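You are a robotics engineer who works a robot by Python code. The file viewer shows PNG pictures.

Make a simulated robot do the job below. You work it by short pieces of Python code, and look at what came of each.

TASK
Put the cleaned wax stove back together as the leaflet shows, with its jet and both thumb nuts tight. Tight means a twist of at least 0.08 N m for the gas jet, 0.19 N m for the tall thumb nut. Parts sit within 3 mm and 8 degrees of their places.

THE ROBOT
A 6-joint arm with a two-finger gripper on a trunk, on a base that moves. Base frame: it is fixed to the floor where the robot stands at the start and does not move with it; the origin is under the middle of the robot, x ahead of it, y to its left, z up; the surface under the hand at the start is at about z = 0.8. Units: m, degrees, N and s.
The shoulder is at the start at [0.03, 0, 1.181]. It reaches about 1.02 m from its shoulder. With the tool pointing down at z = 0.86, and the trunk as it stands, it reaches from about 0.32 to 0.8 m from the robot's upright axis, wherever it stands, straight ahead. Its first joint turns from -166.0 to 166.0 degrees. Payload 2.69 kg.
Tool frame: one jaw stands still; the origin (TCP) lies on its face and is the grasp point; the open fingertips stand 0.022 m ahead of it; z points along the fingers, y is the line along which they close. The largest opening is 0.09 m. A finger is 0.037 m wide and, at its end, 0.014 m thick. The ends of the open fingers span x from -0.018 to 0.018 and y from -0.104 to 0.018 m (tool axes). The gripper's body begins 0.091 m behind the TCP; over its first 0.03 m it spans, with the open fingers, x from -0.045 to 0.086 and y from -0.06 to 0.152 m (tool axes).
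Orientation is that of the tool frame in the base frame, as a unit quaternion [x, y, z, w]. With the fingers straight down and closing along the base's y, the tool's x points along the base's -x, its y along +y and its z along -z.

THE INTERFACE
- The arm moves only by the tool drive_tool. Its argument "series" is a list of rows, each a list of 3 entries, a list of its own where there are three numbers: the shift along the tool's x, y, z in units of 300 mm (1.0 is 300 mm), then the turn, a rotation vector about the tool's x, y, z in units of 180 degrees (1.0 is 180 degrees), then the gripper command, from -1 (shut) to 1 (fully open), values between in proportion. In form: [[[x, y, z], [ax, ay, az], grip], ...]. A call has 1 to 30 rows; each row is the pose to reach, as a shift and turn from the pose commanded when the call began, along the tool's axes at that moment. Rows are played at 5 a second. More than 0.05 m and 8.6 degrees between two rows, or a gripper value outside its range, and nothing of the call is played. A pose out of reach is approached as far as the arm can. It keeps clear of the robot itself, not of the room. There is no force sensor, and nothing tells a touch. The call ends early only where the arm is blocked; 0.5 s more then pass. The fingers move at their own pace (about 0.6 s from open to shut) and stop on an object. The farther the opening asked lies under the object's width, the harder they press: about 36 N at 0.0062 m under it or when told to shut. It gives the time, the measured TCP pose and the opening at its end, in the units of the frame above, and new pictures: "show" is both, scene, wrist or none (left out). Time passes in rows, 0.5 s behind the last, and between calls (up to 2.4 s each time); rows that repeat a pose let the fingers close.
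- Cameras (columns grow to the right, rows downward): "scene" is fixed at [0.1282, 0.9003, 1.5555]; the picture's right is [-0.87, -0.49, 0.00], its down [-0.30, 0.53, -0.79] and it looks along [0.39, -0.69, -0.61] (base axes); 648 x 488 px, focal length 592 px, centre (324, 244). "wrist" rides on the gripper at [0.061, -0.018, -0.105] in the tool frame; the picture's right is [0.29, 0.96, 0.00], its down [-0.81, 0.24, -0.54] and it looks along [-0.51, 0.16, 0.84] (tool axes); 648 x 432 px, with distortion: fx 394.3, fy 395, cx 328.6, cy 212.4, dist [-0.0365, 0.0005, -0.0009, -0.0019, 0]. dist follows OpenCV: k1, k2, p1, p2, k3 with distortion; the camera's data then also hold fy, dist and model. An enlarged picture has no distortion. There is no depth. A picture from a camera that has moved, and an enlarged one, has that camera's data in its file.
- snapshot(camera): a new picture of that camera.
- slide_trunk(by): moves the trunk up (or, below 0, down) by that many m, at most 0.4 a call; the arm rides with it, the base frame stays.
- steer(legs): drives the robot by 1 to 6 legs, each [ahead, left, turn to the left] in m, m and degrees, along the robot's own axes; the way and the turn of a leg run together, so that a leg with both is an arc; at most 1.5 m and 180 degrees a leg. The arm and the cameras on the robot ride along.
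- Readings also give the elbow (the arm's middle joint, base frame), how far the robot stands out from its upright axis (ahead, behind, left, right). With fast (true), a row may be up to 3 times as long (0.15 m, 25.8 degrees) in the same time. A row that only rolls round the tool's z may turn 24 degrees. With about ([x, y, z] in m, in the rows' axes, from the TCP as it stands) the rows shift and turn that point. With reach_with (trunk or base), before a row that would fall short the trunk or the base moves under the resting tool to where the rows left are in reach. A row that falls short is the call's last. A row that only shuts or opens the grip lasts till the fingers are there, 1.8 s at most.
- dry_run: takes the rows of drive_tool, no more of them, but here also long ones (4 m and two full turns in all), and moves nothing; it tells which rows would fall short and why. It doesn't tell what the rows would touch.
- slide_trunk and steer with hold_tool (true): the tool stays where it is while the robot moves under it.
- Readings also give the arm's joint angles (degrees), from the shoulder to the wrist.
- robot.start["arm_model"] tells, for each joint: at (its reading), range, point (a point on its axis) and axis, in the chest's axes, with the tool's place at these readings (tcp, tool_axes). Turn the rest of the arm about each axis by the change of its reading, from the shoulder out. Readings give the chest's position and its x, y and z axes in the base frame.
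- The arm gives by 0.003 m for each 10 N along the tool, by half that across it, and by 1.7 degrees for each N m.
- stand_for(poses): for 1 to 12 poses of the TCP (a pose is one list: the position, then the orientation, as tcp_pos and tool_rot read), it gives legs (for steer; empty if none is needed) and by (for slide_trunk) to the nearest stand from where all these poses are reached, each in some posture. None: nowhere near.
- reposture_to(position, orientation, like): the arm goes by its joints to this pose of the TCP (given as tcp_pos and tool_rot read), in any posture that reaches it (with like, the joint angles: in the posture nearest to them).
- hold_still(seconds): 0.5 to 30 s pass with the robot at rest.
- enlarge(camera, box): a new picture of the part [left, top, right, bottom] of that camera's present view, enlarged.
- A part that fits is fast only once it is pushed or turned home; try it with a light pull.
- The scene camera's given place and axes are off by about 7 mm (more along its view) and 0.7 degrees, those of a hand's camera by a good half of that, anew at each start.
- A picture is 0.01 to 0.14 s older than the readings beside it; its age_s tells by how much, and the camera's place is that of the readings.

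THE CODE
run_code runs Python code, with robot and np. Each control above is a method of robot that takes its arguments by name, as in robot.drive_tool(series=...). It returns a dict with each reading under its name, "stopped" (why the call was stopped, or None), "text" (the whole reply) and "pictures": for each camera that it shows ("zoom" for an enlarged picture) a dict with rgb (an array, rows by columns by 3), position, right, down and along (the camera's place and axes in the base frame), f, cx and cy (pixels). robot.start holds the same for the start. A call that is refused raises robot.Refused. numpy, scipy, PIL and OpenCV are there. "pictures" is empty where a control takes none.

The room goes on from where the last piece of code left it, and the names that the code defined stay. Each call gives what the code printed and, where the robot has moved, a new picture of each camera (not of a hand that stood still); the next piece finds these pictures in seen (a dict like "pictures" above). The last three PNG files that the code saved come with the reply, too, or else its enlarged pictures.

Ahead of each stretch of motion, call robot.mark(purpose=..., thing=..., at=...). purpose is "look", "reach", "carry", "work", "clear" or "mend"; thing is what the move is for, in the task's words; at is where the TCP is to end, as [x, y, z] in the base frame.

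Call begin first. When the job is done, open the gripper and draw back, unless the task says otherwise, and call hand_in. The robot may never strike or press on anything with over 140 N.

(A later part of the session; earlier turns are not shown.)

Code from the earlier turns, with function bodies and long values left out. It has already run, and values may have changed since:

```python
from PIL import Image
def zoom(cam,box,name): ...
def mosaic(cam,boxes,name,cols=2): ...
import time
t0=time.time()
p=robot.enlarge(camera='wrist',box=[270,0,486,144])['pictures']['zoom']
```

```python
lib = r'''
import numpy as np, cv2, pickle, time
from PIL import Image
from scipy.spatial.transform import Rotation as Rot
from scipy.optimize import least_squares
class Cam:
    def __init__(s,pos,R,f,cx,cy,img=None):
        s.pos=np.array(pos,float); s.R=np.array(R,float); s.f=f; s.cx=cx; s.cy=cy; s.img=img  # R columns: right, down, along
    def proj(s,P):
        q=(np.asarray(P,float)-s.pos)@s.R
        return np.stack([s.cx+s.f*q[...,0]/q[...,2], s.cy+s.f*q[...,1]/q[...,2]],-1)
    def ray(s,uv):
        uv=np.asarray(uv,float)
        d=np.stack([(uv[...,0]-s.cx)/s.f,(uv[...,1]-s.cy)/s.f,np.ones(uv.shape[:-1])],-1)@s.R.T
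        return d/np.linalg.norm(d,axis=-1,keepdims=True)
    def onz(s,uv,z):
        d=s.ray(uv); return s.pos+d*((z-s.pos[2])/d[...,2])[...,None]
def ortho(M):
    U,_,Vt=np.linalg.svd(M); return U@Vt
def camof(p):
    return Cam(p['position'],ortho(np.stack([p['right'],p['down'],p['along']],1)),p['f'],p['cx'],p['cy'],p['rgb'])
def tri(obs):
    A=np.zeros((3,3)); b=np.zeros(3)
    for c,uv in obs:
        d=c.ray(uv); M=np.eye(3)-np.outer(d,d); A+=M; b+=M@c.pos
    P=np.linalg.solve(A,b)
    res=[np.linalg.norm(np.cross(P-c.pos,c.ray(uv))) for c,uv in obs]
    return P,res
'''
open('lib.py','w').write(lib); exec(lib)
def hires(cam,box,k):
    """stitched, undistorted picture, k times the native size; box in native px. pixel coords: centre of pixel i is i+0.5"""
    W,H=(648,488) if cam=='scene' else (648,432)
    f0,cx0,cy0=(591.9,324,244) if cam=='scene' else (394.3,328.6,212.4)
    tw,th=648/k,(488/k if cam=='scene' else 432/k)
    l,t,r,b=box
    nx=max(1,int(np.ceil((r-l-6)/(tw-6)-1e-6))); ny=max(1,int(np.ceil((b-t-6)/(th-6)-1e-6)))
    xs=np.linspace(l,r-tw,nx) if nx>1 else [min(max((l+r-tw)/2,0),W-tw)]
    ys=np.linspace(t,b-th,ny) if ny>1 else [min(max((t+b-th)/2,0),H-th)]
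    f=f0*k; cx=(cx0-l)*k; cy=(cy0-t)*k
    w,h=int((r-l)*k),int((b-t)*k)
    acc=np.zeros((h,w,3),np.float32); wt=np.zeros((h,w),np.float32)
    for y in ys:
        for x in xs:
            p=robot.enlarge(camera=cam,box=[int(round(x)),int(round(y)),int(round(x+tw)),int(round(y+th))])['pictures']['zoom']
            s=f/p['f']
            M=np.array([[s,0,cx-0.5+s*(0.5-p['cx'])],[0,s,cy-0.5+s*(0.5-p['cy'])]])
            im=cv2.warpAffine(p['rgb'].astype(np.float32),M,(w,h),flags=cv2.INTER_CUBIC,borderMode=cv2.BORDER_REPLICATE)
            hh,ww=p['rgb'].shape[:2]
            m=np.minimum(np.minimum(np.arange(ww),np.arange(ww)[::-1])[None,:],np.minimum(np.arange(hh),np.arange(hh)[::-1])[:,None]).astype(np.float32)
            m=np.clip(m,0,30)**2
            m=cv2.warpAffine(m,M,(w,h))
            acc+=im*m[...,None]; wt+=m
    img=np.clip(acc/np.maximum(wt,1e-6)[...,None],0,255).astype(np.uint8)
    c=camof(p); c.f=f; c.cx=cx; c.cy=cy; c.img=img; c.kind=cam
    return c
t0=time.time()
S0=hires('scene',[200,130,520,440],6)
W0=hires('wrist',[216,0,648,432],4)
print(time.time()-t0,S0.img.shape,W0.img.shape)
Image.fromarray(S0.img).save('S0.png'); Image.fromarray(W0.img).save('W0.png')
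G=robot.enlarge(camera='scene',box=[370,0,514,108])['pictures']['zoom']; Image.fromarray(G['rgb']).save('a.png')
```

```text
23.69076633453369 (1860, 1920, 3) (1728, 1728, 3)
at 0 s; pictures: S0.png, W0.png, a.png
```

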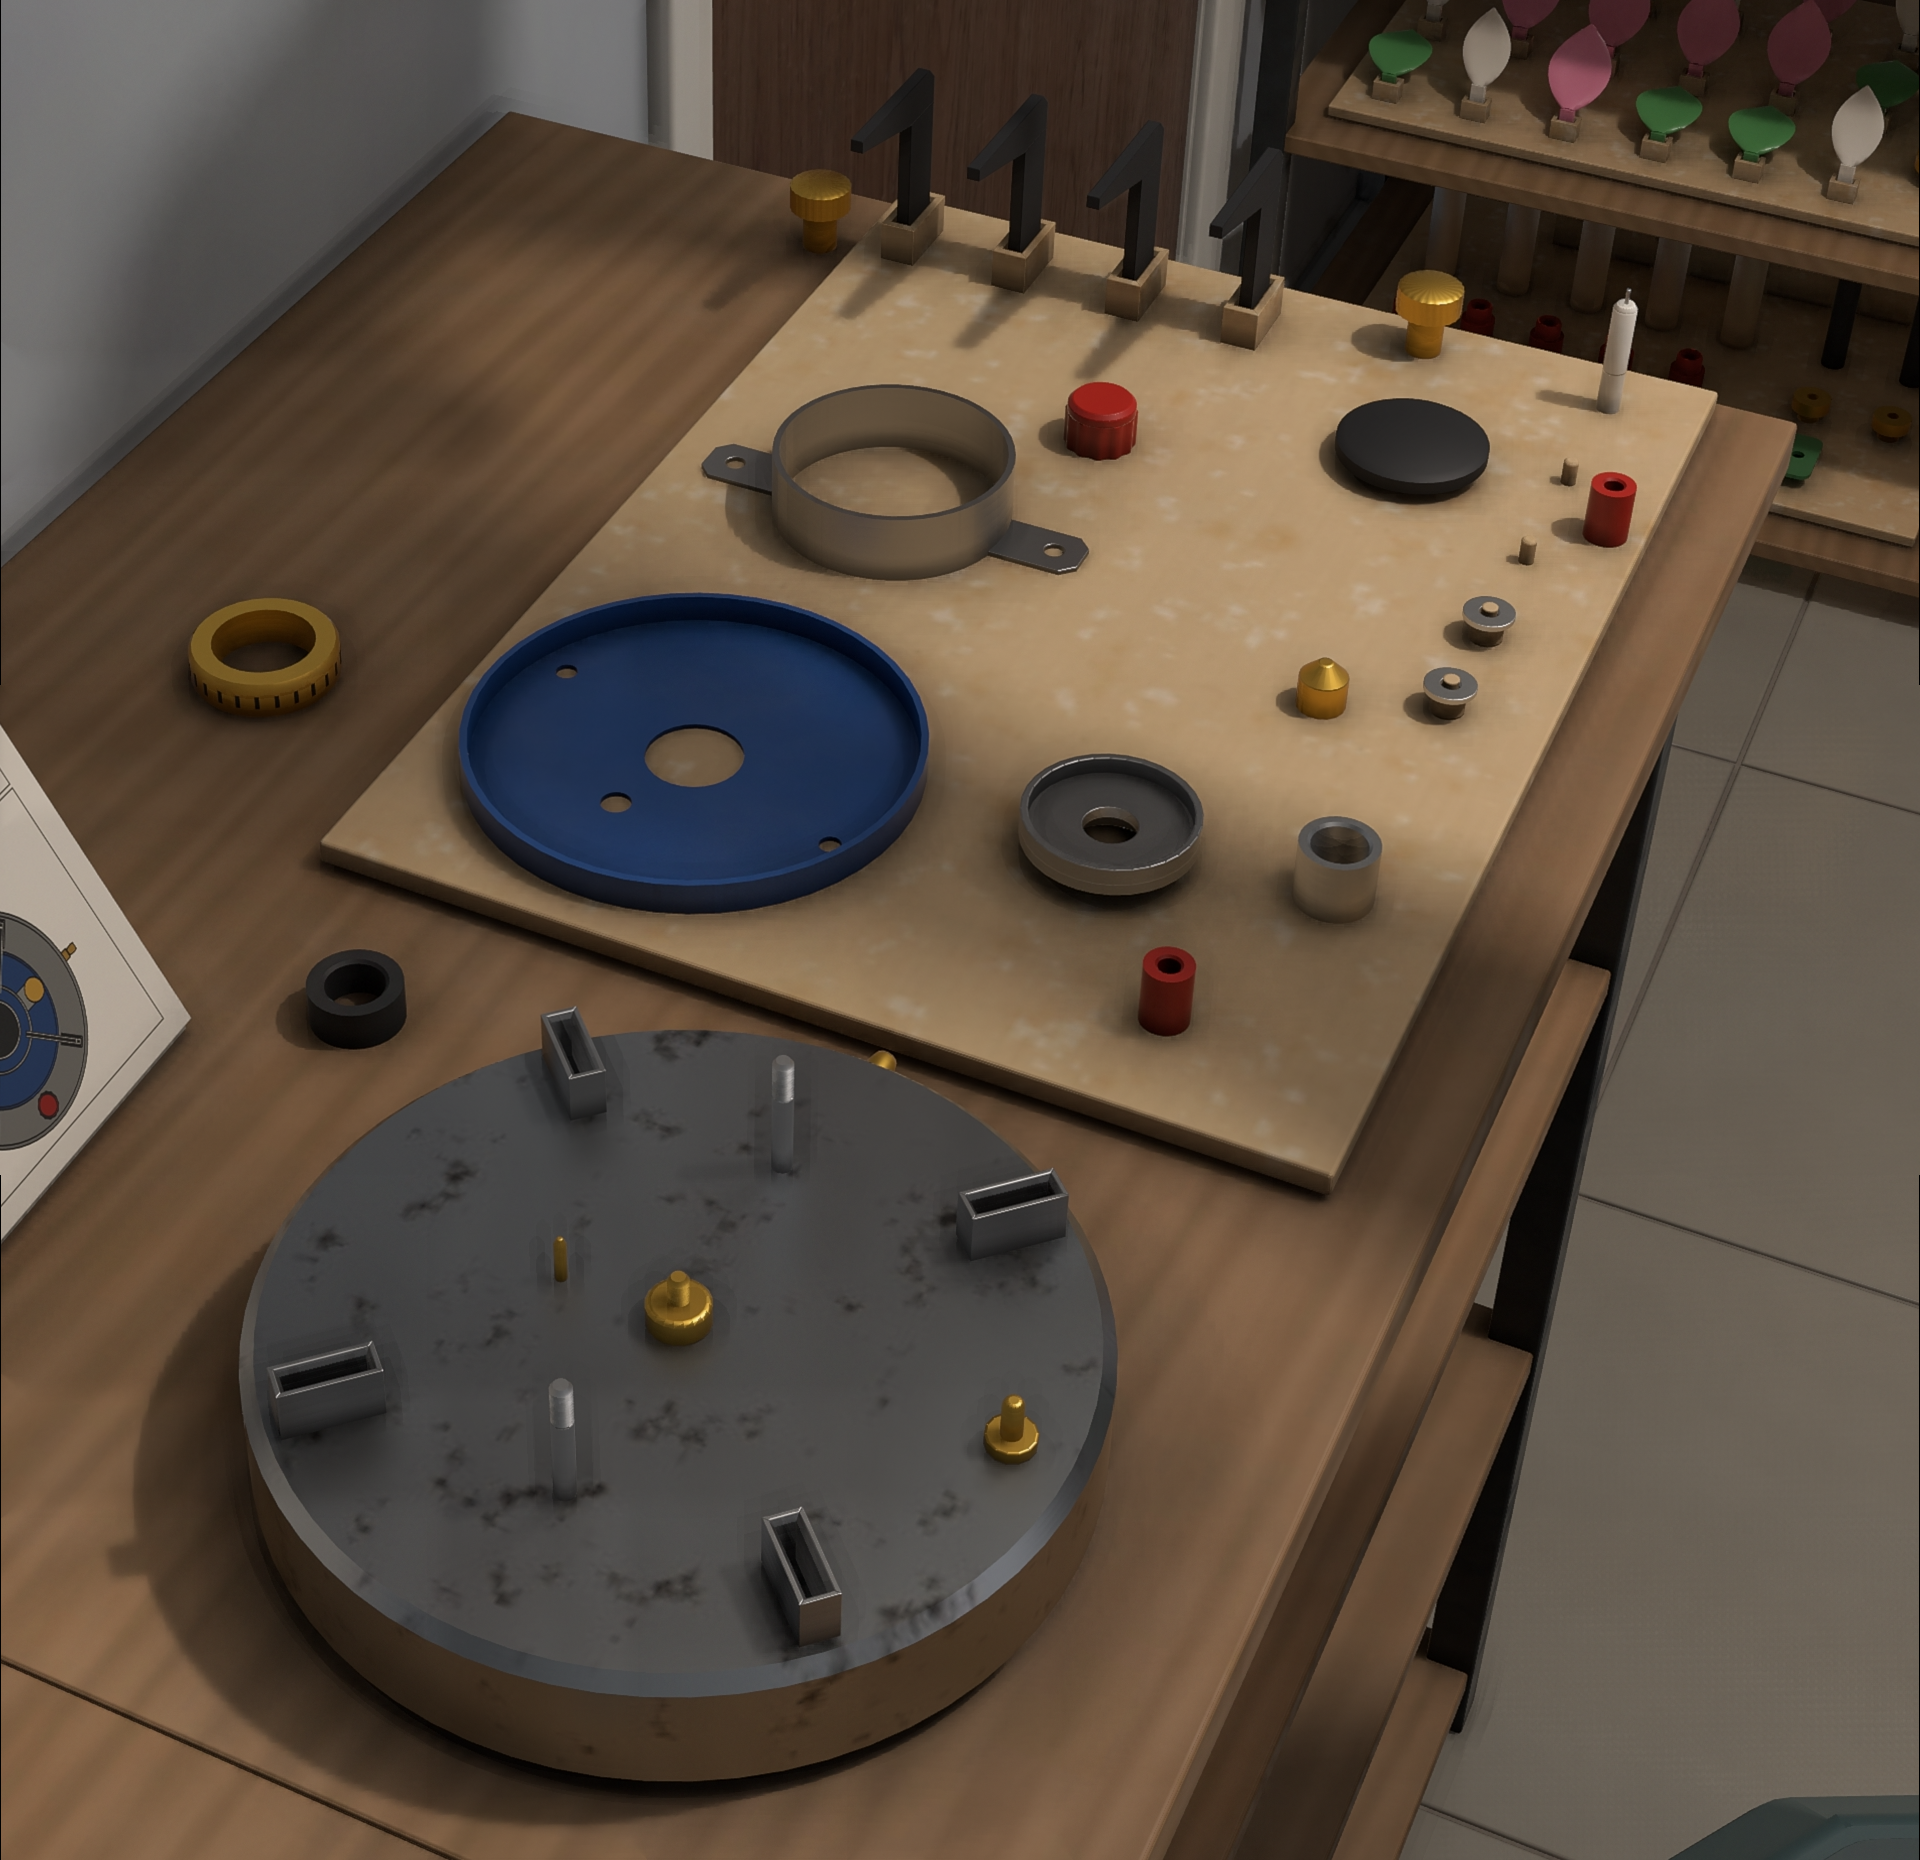

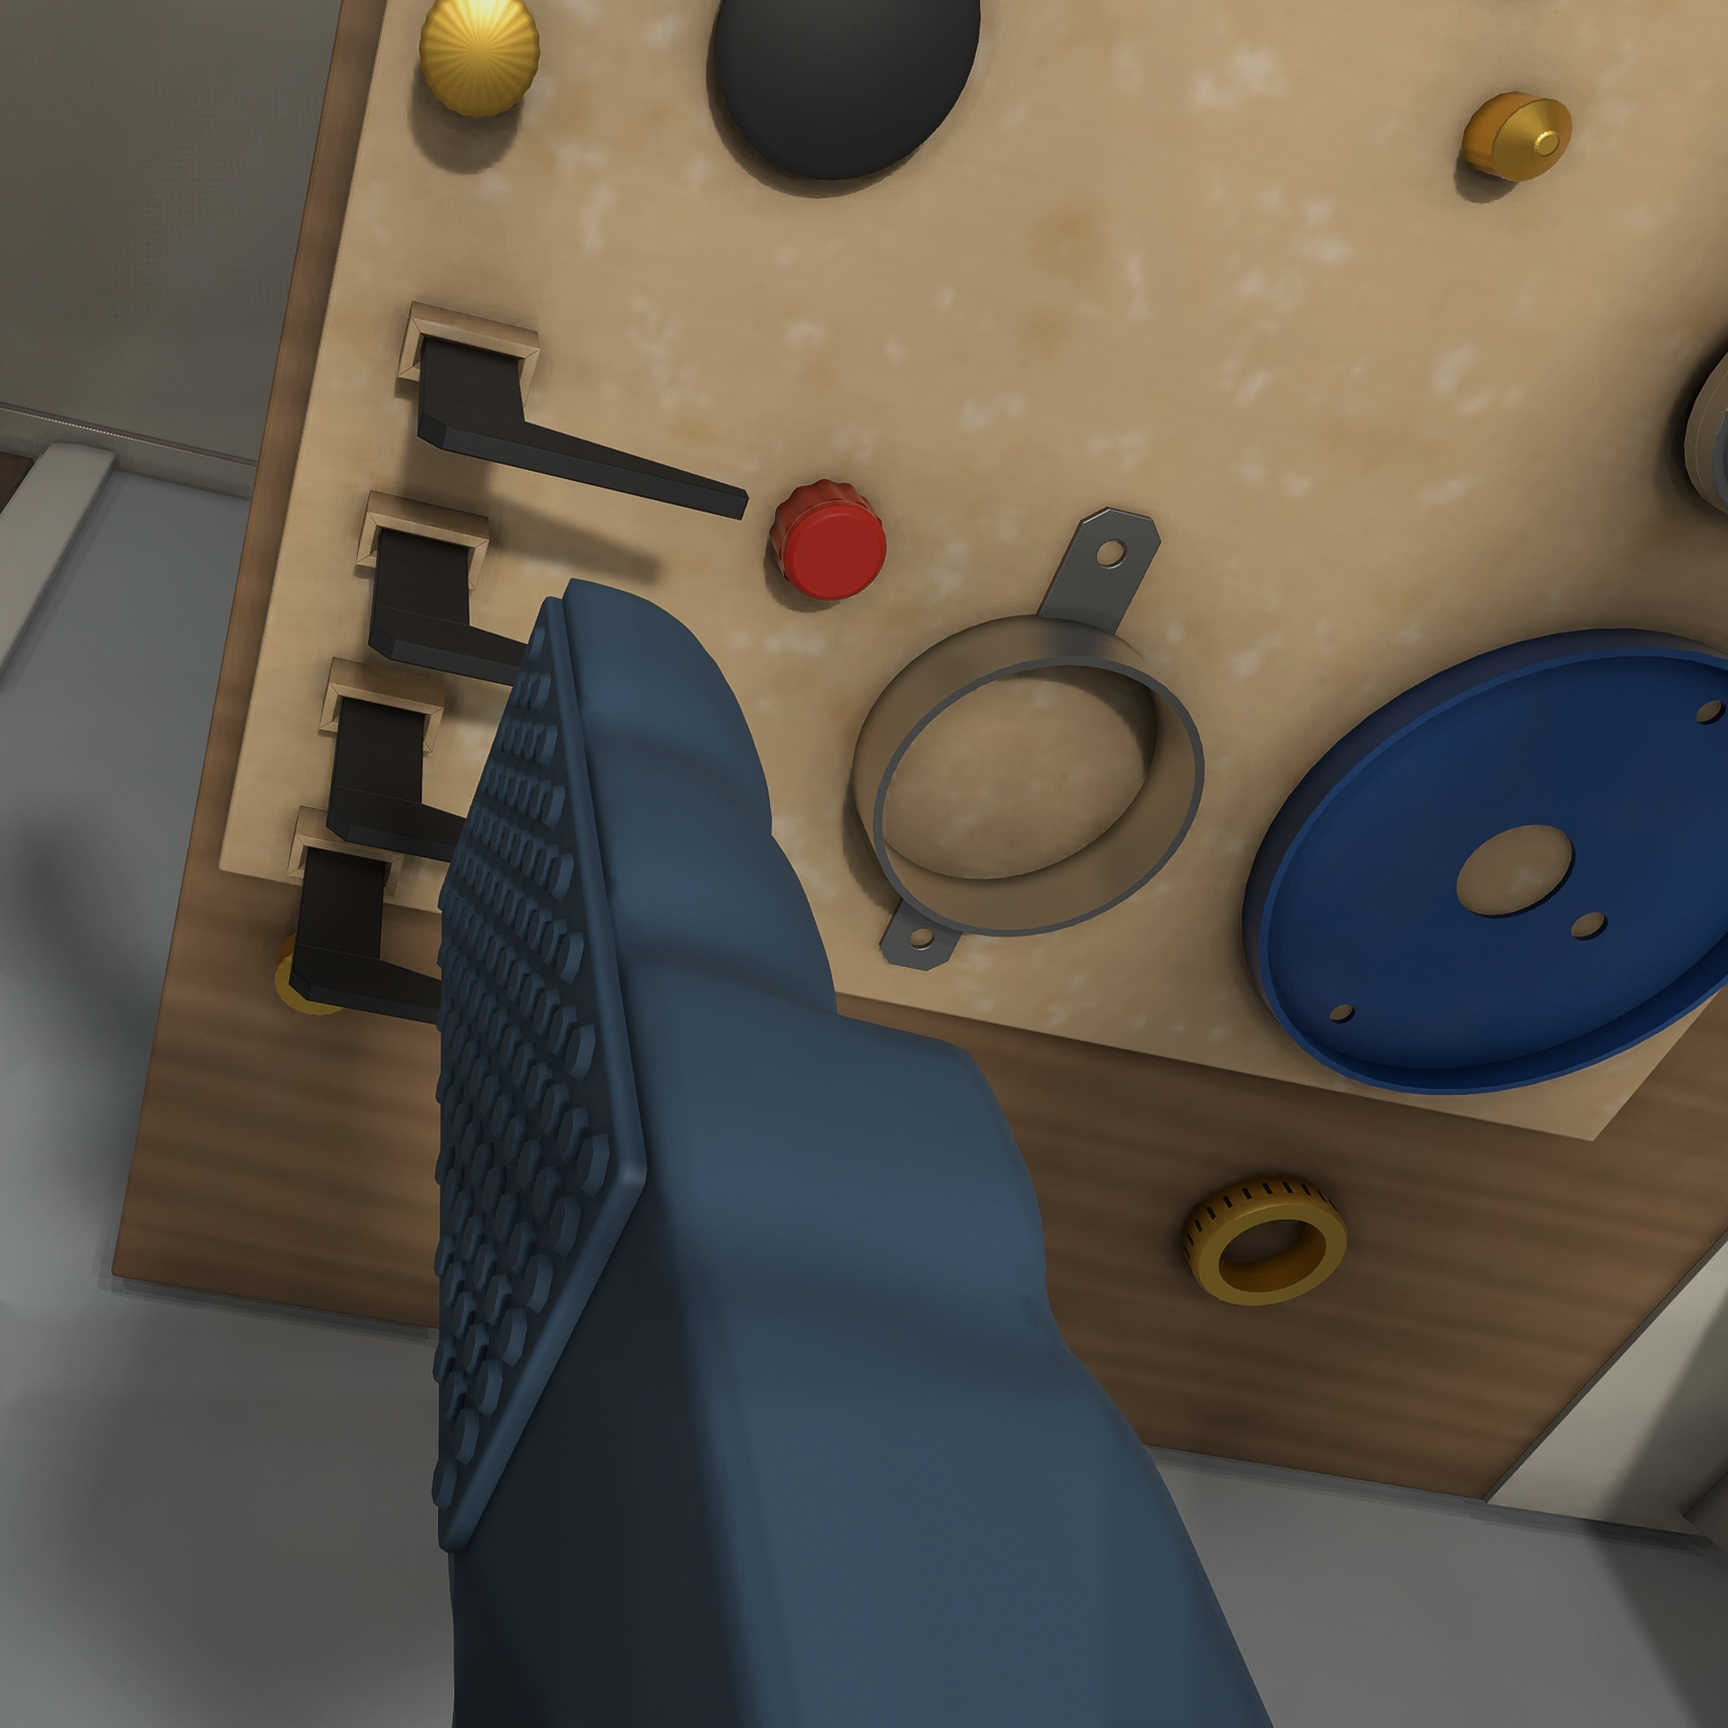

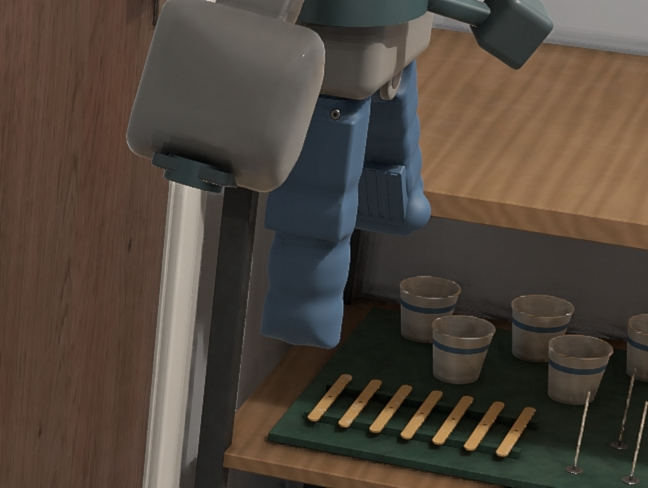

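```python
np.set_printoptions(precision=4,suppress=True,linewidth=160)
pairs={'jet tip':((1326,661),(1547,143)),'shield hole near':((1053.5,550.5),(1111.5,553)),'shield hole far':((735.5,463.5),(922,937.5)),
'tray centre':((694.5,755.5),(1516,870.5)),'tray h far':((566.5,671.5),(1342.5,1013)),'tray h near':((830,844),(1710,712)),'tray ign':((616,802),(1589,925)),
'knob top':((1102,400),(834,551)),'nut top':((1430,287),(479,48)),'board corner':((321,846),(1593,1140)),'table corner':((511,112),(112,1274)),'ring top':((264,640),(1272,1255))}
for k,(a,b) in pairs.items():
    P,res=tri([(S0,a),(W0,b)]); print(k,P,np.array(res)*1000)
for k,(uv,z) in {'base centre':((679,1322),0.84),'collar':((356,1015),0.795),'spacer1':((1165,1018),0.803),'spacer2':((1606,533),0.803),'tube':((1335,895),0.803),'igniter':((1609,407),0.803),'w1':((1446,708),0.803),'w2':((1484,636),0.803),'bowl':((1110,850),0.803),'nut2':((820,243),0.795),'b1':((1329,1177),0.803),'b2':((1716,396),0.803)}.items():
    print(k,S0.onz(uv,z))
```

```text
jet tip [ 0.4183 -0.0189  0.8306] [3.8583 3.8583]
shield hole near [ 0.5353 -0.0532  0.8127] [3.3505 3.3505]
shield hole far [ 0.6633 -0.0459  0.8117] [2.3077 2.3077]
tray centre [0.589  0.1121 0.8138] [2.487 2.487]
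tray h far [0.6506 0.0938 0.8134] [2.0921 2.0921]
tray h near [0.5281 0.1301 0.8143] [2.6289 2.6289]
tray ign [0.5993 0.1458 0.814 ] [2.309 2.309]
knob top [ 0.552  -0.1292  0.8276] [3.9361 3.9361]
nut top [ 0.4686 -0.2499  0.838 ] [5.1028 5.1028]
board corner [0.674  0.208  0.8109] [1.2018 1.2018]
table corner [ 0.899  -0.2588  0.7941] [0.74 0.74]
ring top [0.7507 0.1311 0.8145] [1.5554 1.5554]
base centre [0.4591 0.3487 0.84  ]
collar [0.6313 0.2541 0.795 ]
spacer1 [0.4082 0.1397 0.803 ]
spacer2 [ 0.3734 -0.1754  0.803 ]
tube [0.3842 0.0603 0.803 ]
igniter [ 0.3994 -0.2564  0.803 ]
w1 [ 0.3876 -0.0489  0.803 ]
w2 [ 0.3905 -0.0942  0.803 ]
bowl [0.4564 0.0756 0.803 ]
nut2 [ 0.7275 -0.2268  0.795 ]
b1 [0.3387 0.1781 0.803 ]
b2 [ 0.366 -0.284  0.803]
at 0 s; pictures: none, as the robot has not moved
```

```python
lib2 = r'''
def Rz(a):
    a=np.radians(a); return np.array([[np.cos(a),-np.sin(a),0],[np.sin(a),np.cos(a),0],[0,0,1]])
RD=np.diag([-1.,1.,-1.])
def Ryaw(psi,tilt=(0,0)):
    return Rot.from_rotvec(np.radians([tilt[0],tilt[1],0])).as_matrix()@Rz(psi)@RD
def g_of(w): return float(np.clip(w/0.045-1,-1,1))
class St: pass
def rd(r):
    return dict(t=r['t'],p=np.array(r['tcp_pos']),R=Rot.from_quat(r['tool_rot']).as_matrix(),w=r['opening'],j=np.array(r['joint angles']),stopped=r['stopped'],chest=np.array(r['chest position']),base=np.array(r['robot x, y, heading']))
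def yaw_of(R,near=0):
    a=np.degrees(np.arctan2(-R[0,1],R[1,1])); return a+360*np.round((near-a)/360)
def plan(wps,v=0.04,wv=8.0,blend=0.03,acc=3.0,vend=None):
    """wps: list of (pos,yaw,opening[,speed m/row]); gives rows of states [x,y,z,yaw,w], smooth, from the commanded state"""
    pts=[np.r_[C.p,C.psi,C.w]]; vs=[]
    for q in wps:
        pts.append(np.r_[q[0],q[1],q[2]]); vs.append(q[3] if len(q)>3 else v)
    pts=np.array(pts,float)
    T=[max(np.linalg.norm(b[:3]-a[:3])/vv,abs(b[3]-a[3])/wv,abs(b[4]-a[4])/0.03,1e-3) for a,b,vv in zip(pts[:-1],pts[1:],vs)]
    tt=np.r_[0,np.cumsum(T)]
    dt=0.02; h=acc/2
    n=int(np.ceil(tt[-1]+acc-0.35))
    n=max(n,1)
    ts=np.arange(-acc-1,tt[-1]+acc+1,dt)
    X=np.stack([np.interp(ts,tt,pts[:,k]) for k in range(5)],1)
    m=max(int(acc/dt),1); ker=np.hanning(m+2)[1:-1]; ker/=ker.sum()
    Xs=np.stack([np.convolve(np.r_[np.full(m,X[0,k]),X[:,k],np.full(m,X[-1,k])],ker,'same')[m:-m] for k in range(5)],1)
    a0,a1=-h*0.7,tt[-1]+h*0.7
    n=max(int(np.ceil(a1-a0)),1)
    tq=a0+(a1-a0)*np.arange(1,n+1)/n
    out=np.stack([np.interp(tq,ts,Xs[:,k]) for k in range(5)],1); out[-1]=pts[-1]
    return out
def rows_of(states,tilt=None,about=None):
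    R0=Ryaw(C.psi,C.tilt); rows=[]; n=len(states)
    for i,s in enumerate(states):
        tl=C.tilt if tilt is None else C.tilt+(np.array(tilt)-C.tilt)*(i+1)/n
        R=Ryaw(s[3],tl)
        d=R0.T@(s[:3]-C.p)
        if about is not None: d=R0.T@(s[:3]+R@about-C.p)-about
        rv=Rot.from_matrix(R0.T@R).as_rotvec()
        rows.append([(d/0.3).tolist(),(rv/np.pi).tolist(),g_of(s[4])])
    return rows
def play(states,tilt=None,about=None,show=None,quiet=False):
    states=np.array(states); i=0; r=None
    while i<len(states):
        j=i+1
        while j<len(states) and j-i<30: j+=1
        ch=states[i:j]
        tl=None if tilt is None else C.tilt+(np.array(tilt)-C.tilt)*(j-i)/(len(states)-i)
        kw={}
        if about is not None: kw['about']=[float(a) for a in about]
        if show: kw['show']=show
        r=robot.drive_tool(series=rows_of(ch,tl,about),**kw)
        C.p=ch[-1][:3].copy(); C.psi=ch[-1][3]; C.w=ch[-1][4]
        if tl is not None: C.tilt=np.array(tl)
        C.m=rd(r); C.log.append((C.p.copy(),C.psi,C.w,C.tilt.copy(),C.m))
        if r['stopped']:
            print('STOPPED',r['text']); raise RuntimeError('stopped')
        i=j
    if not quiet: report()
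    return r
def report():
    m=C.m; e=np.degrees(Rot.from_matrix(m['R']@Ryaw(C.psi,C.tilt).T).as_rotvec())
    print('t %.1f cmd'%m['t'],C.p,'yaw %.1f'%C.psi,'| meas-cmd mm',((m['p']-C.p)*1000).round(2),'deg',e.round(2),'| w %.1f (cmd %.1f)'%(m['w']*1000,C.w*1000),'j7 %.1f'%m['j'][-1],'chest z %.4f'%m['chest'][2])
def go(wps,tilt=None,**k): return play(plan(wps,**k),tilt=tilt)
def dry(states):
    r=robot.dry_run(series=rows_of(states)); print(r['text'])
def mark(p,th,at): robot.mark(purpose=p,thing=th,at=[float(a) for a in at])
'''
open('lib2.py','w').write(lib2); exec(lib2)
C=St(); C.m=rd(robot.start); C.p=C.m['p'].copy(); C.psi=0.; C.w=0.09; C.tilt=np.zeros(2); C.log=[]
print(robot.start['tcp_pos'],robot.start['tool_rot'])
W0.m=C.m; W0.cmd=(C.p.copy(),C.psi,C.tilt.copy())
print(C.m['R'].T@(W0.pos-C.m['p'])); print(C.m['R'].T@W0.R)
st=plan([((0.425,-0.05,0.99),80,0.045)])
print(st); dry(st)
```

```text
[0.4945, -0.2479, 1.1006] [0.001, 1.0, -0.001, -0.001]
[ 0.0626 -0.0197 -0.106 ]
[[ 0.2893 -0.808  -0.5134]
 [ 0.9572  0.2426  0.1575]
 [-0.0027 -0.537   0.8436]]
[[ 0.4934 -0.2446  1.0988  1.3231  0.0893]
 [ 0.4888 -0.2318  1.0916  6.5243  0.0863]
 [ 0.4825 -0.2136  1.0814 13.8585  0.0822]
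 [ 0.476  -0.1952  1.0711 21.3046  0.078 ]
 [ 0.4695 -0.1768  1.0609 28.7508  0.0738]
 [ 0.4631 -0.1584  1.0506 36.1969  0.0696]
 [ 0.4566 -0.1399  1.0403 43.6431  0.0655]
 [ 0.4501 -0.1215  1.03   51.0892  0.0613]
 [ 0.4436 -0.1031  1.0197 58.5354  0.0571]
 [ 0.4372 -0.0847  1.0094 65.9815  0.0529]
 [ 0.4308 -0.0665  0.9992 73.3274  0.0488]
 [ 0.4262 -0.0534  0.9919 78.6095  0.0458]
 [ 0.425  -0.05    0.99   80.      0.045 ]]
every row is in reach
at 0 s; pictures: scene, wrist
```

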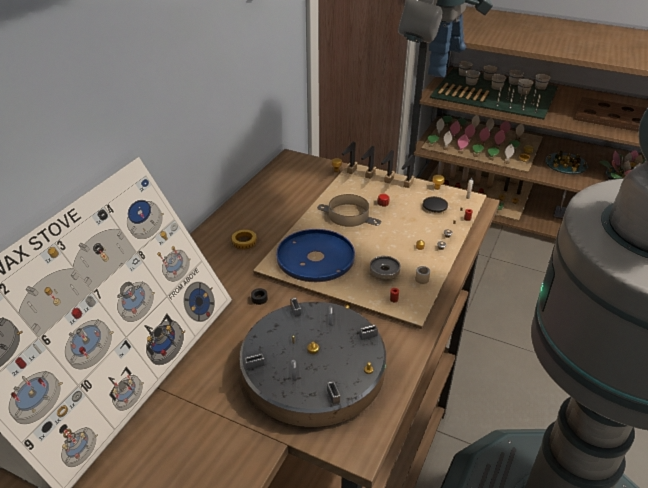

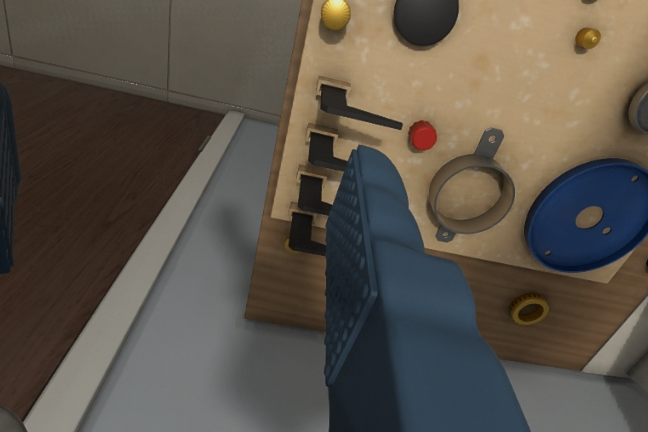

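```python
mark('reach','gas jet',[0.415,-0.025,0.835])
r=play(st)
print(r['text'])
def wview(box=[0,0,648,432],k=3):
    c=hires('wrist',box,k); c.m=C.m; c.cmd=(C.p.copy(),C.psi,C.tilt.copy()); VW.append(c)
    print('cam in read tool',C.m['R'].T@(c.pos-C.m['p']),' in cmd tool',Ryaw(C.psi,C.tilt).T@(c.pos-C.p))
    return c
def sview(box,k=6):
    c=hires('scene',box,k); c.m=C.m; c.cmd=(C.p.copy(),C.psi,C.tilt.copy()); return c
def save(c,n): Image.fromarray(c.img if hasattr(c,'img') else c).save(n)
VW=[W0]
W1=wview(); save(W1,'a.png')
print(C.m['R'].T@W1.R)
S1=sview([360,70,500,200]); save(S1,'b.png')
```

```text
t 3.8 cmd [ 0.425 -0.05   0.99 ] yaw 80.0 | meas-cmd mm [-0.8 -0.5  2.5] deg [-0.09 -0.07  0.18] | w 44.6 (cmd 45.0) j7 -87.0 chest z 1.1800
t: 3.8
tcp_pos: [0.4242, -0.0505, 0.9925]
tool_rot: [-0.644, 0.765, -0.001, 0.0]
opening: 0.0446
joint angles: [7.1, 21.4, 0.0, 130.8, -0.3, 27.5, -87.0]
elbow: [0.2147, -0.0224, 1.5449]
joints allow a turn about the tool's z of: [260.0, -80.0]
trunk travel left (down, up): [-0.25, 0.29]
robot x, y, heading: [-0.0017, 0.0002, -0.3]
stands out: [0.49, 0.27, 0.27, 0.27]
chest position: [0.0031, -0.0004, 1.18]
chest axes: [[1.0, 0.0, -0.0024], [0.0, 1.0, 0.0003], [0.0024, -0.0003, 1.0]]
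cam in read tool [ 0.0601 -0.0162 -0.1055]  in cmd tool [ 0.0605 -0.0155 -0.1081]
[[ 0.2878 -0.8098 -0.5112]
 [ 0.9577  0.243   0.1543]
 [-0.0007 -0.534   0.8455]]
at 4 s; pictures: scene, wrist, a.png, b.png
```

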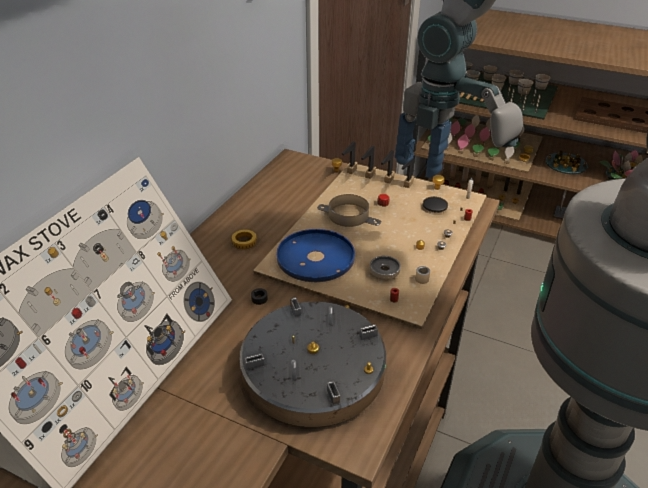

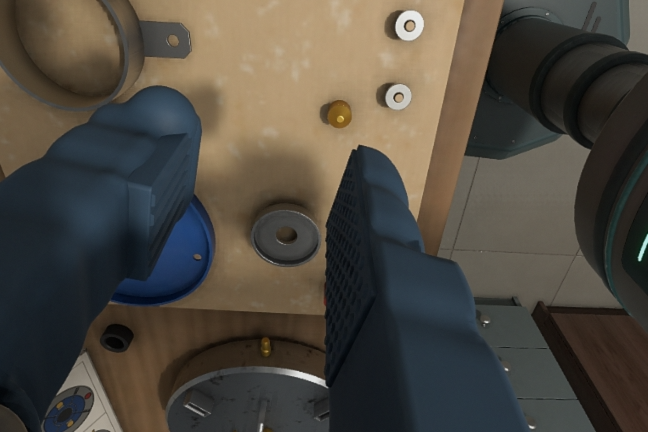

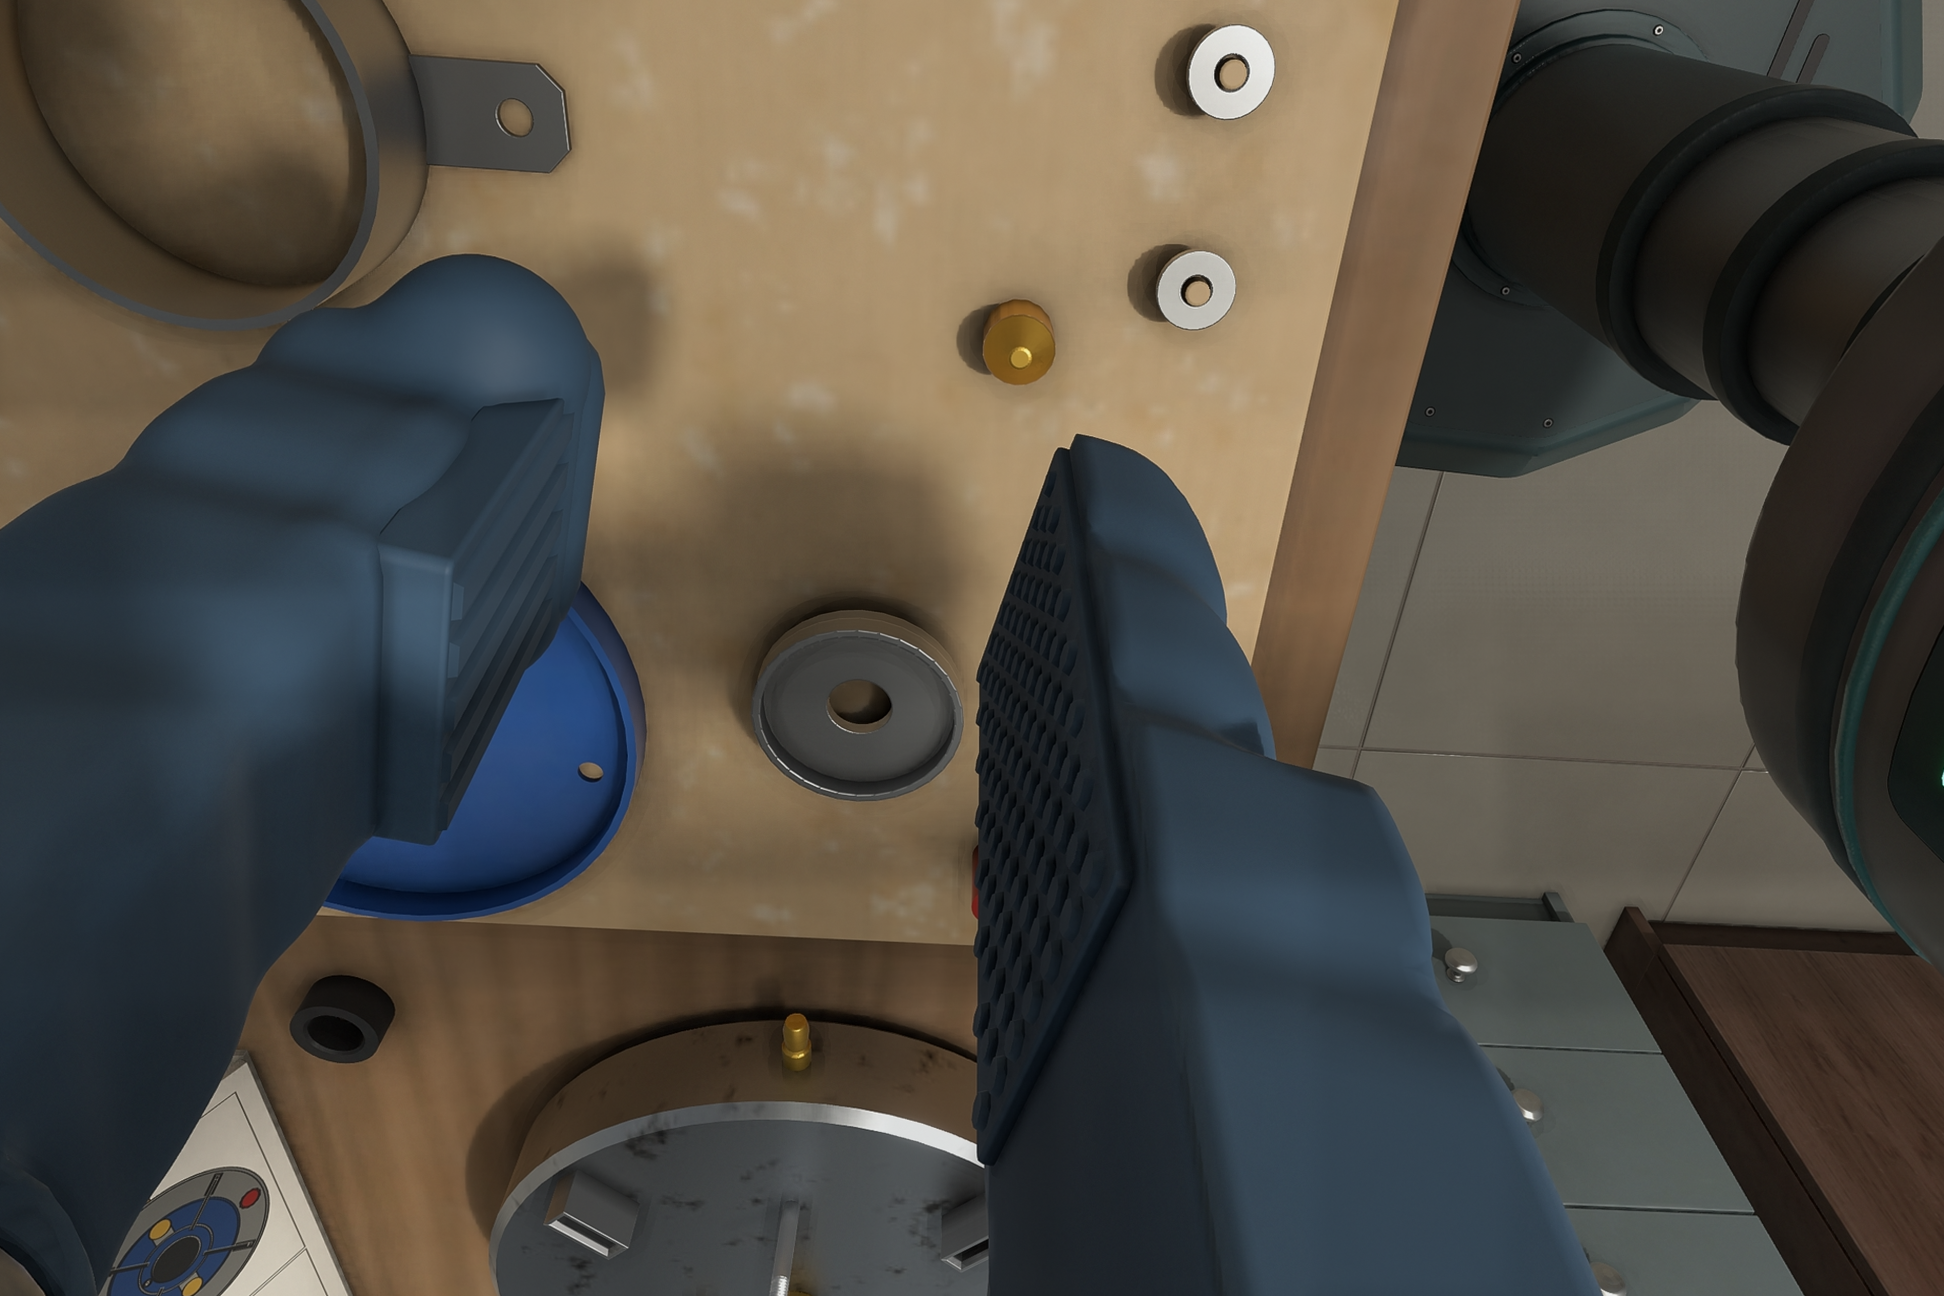

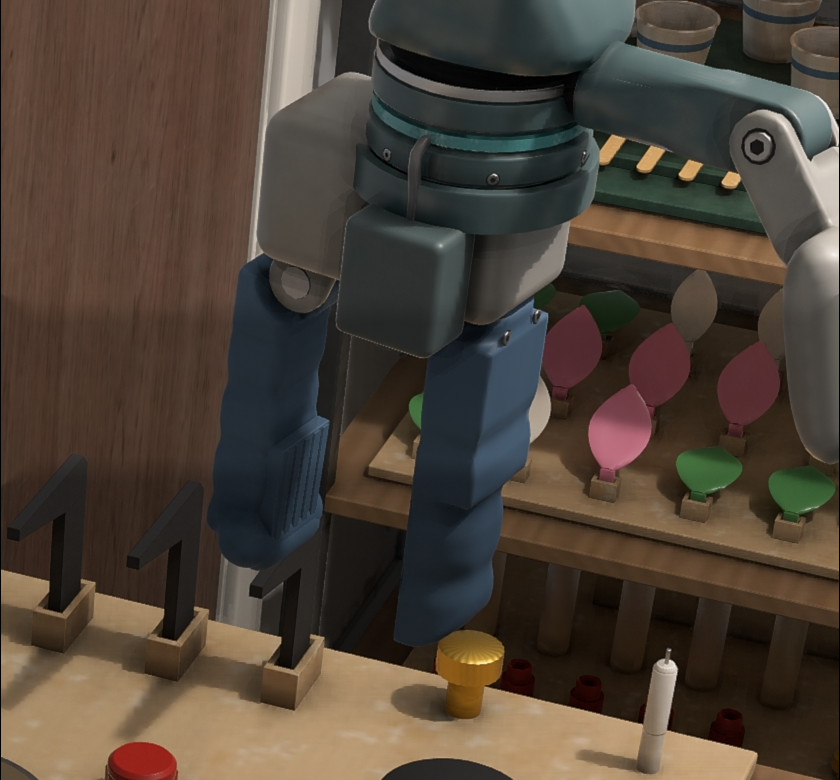

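```python
lib3 = r'''
def rectify(c,z,x0,x1,y0,y1,res=0.0003):
    xs=np.arange(x0,x1,res); ys=np.arange(y0,y1,res)
    X,Y=np.meshgrid(xs,ys,indexing='ij')
    P=np.stack([X,Y,np.full_like(X,z)],-1)
    uv=(c.proj(P)-0.5).astype(np.float32); dep=(P-c.pos)@c.R[:,2]
    uv[dep<0.01]=-10
    im=cv2.remap(c.img,uv[...,0],uv[...,1],cv2.INTER_LINEAR)
    return im,xs,ys
def feat(im):
    g=np.log(im[...,2].astype(np.float32)+8)
    return cv2.GaussianBlur(g,(0,0),2.0)-cv2.GaussianBlur(g,(0,0),9.0)
def ncc_match(A,B,pts,h=22,s=20,thr=0.75):
    out=[]
    for (i,j) in pts:
        i=int(i);j=int(j)
        if i-h-s<0 or j-h-s<0 or i+h+s+1>A.shape[0] or j+h+s+1>A.shape[1]: out.append(None); continue
        T=A[i-h:i+h+1,j-h:j+h+1]; Wd=B[i-h-s:i+h+s+1,j-h-s:j+h+s+1]
        M=cv2.matchTemplate(Wd,T,cv2.TM_CCOEFF_NORMED)
        a,b=np.unravel_index(np.argmax(M),M.shape)
        if M[a,b]<thr or a in (0,2*s) or b in (0,2*s): out.append(None); continue
        da=0.5*(M[a-1,b]-M[a+1,b])/(M[a-1,b]-2*M[a,b]+M[a+1,b]); db=0.5*(M[a,b-1]-M[a,b+1])/(M[a,b-1]-2*M[a,b]+M[a,b+1])
        out.append((i+a-s+da,j+b-s+db,M[a,b]))
    return out
'''
open('lib3.py','w').write(lib3); exec(lib3)
ext=(0.32,0.72,-0.3,0.25)
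ims=[rectify(c,0.81,*ext,res=0.0006)[0] for c in (S0,W0,W1)]
save(np.concatenate(ims,0)[:,:],'a.png')
```

```text
at 4 s; pictures: none, as the robot has not moved
```

View /workdir/runs/start0/a.png

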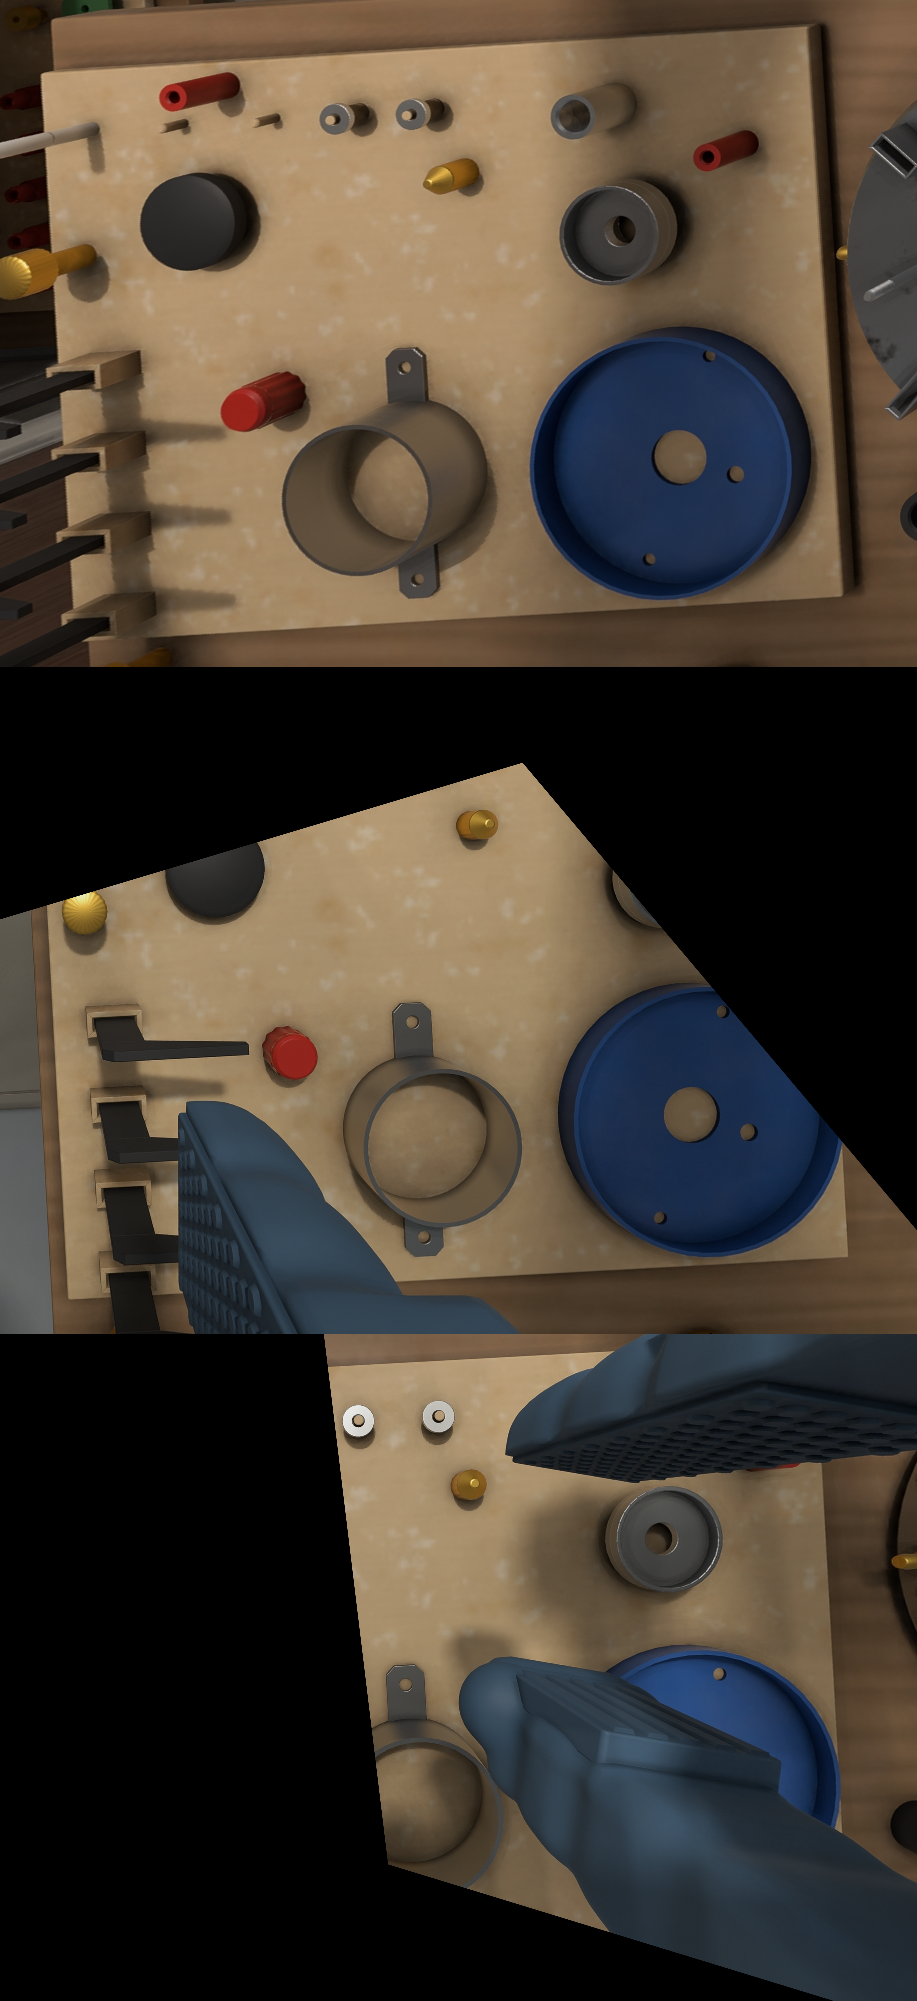

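```python
lib4 = r'''
import copy
def with_pose(c,pos,R):
    d=copy.copy(c); d.pos=np.array(pos); d.R=np.array(R); return d
def bmask(im):
    f=im.astype(np.float32)+1; r,g,b=f[...,0],f[...,1],f[...,2]
    m=(g/r>0.76)&(g/r<0.95)&(b/r>0.5)&(b/r<0.85)&(r>85)
    return m
def smask(im):
    f=im.astype(np.float32)+1; r,g,b=f[...,0],f[...,1],f[...,2]
    return (g/r>0.85)&(g/r<1.15)&(b/r>0.75)&(b/r<1.2)&(r>12)&(r<200)
class Plane:
    def __init__(s,name,z,ext,maskf,res=0.0003,h=20):
        s.name=name; s.z=z; s.ext=ext; s.maskf=maskf; s.res=res; s.h=h; s.uvS=None
    def pick(s,S,extra=None,n=300,q=0.01):
        im,xs,ys=rectify(S,s.z,*s.ext,res=s.res); F=feat(im)
        m=s.maskf(im)
        if extra is not None: m&=extra(*np.meshgrid(xs,ys,indexing='ij'))
        m=cv2.erode(m.astype(np.uint8),np.ones((2*s.h+13,2*s.h+13),np.uint8))
        p=cv2.goodFeaturesToTrack(F,n,q,22,mask=m,blockSize=15)[:,0,::-1]
        P=np.c_[s.ext[0]+p[:,0]*s.res,s.ext[2]+p[:,1]*s.res,np.full(len(p),s.z)]
        s.uvS=S.proj(P); return P
    def match(s,S,V,search=30,thr=0.8,tol=2.5):
        A,xs,ys=rectify(S,s.z,*s.ext,res=s.res); B,_,_=rectify(V,s.z,*s.ext,res=s.res)
        P=S.onz(s.uvS,s.z); ij=np.c_[(P[:,0]-s.ext[0])/s.res,(P[:,1]-s.ext[2])/s.res]; ii=np.round(ij)
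        mB=cv2.erode(s.maskf(B).astype(np.uint8),np.ones((2*s.h+3,2*s.h+3),np.uint8))
        o=ncc_match(feat(A),feat(B),ii,h=s.h,s=search,thr=thr)
        idx=[k for k,q in enumerate(o) if q is not None and mB[int(q[0]),int(q[1])]]
        if len(idx)<3: return {}
        idx=np.array(idx); q=np.array([o[k][:2] for k in idx])+(ij-ii)[idx]
        M,inl=cv2.estimateAffine2D(ij[idx].astype(np.float32),q.astype(np.float32),ransacReprojThreshold=tol)
        if M is None: return {}
        inl=inl[:,0]>0
        Q=np.c_[s.ext[0]+q[:,0]*s.res,s.ext[2]+q[:,1]*s.res,np.full(len(q),s.z)]
        return {int(k):uv for k,uv in zip(idx[inl],V.proj(Q[inl]))}
'''
open('lib4.py','w').write(lib4); exec(lib4)
BP=Plane('board',0.81,(0.31,0.73,-0.31,0.25),bmask)
def inboard(X,Y):
    c=S0.onz(np.array([(321,846),(1329,1177),(1716,396),(945,207)]),0.81)[:,:2]
    m=np.ones(X.shape,bool)
    for a,b in zip(c,np.roll(c,-1,0)):
        m&=((b[0]-a[0])*(Y-a[1])-(b[1]-a[1])*(X-a[0]))>0
    for (uv,rad) in [((893,480),0.065),((1110,830),0.04),((1335,870),0.03)]:
        q=S0.onz(uv,0.81); m&=np.hypot(X-q[0],Y-q[1])>rad
    return m
P=BP.pick(S0,inboard); print(len(P))
for v in VW:
    v.mt={'board':BP.match(S0,v,search=40,tol=4)}; print(len(v.mt['board']))
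im=S0.img.copy()
for k,uv in enumerate(BP.uvS):
    cv2.circle(im,tuple(np.int32(uv)),6,(255*(k in W0.mt['board']),255*(k in W1.mt['board']),0),2)
save(im[:1250],'a.png')
```

```text
300
113
68
at 4 s; pictures: a.png
```

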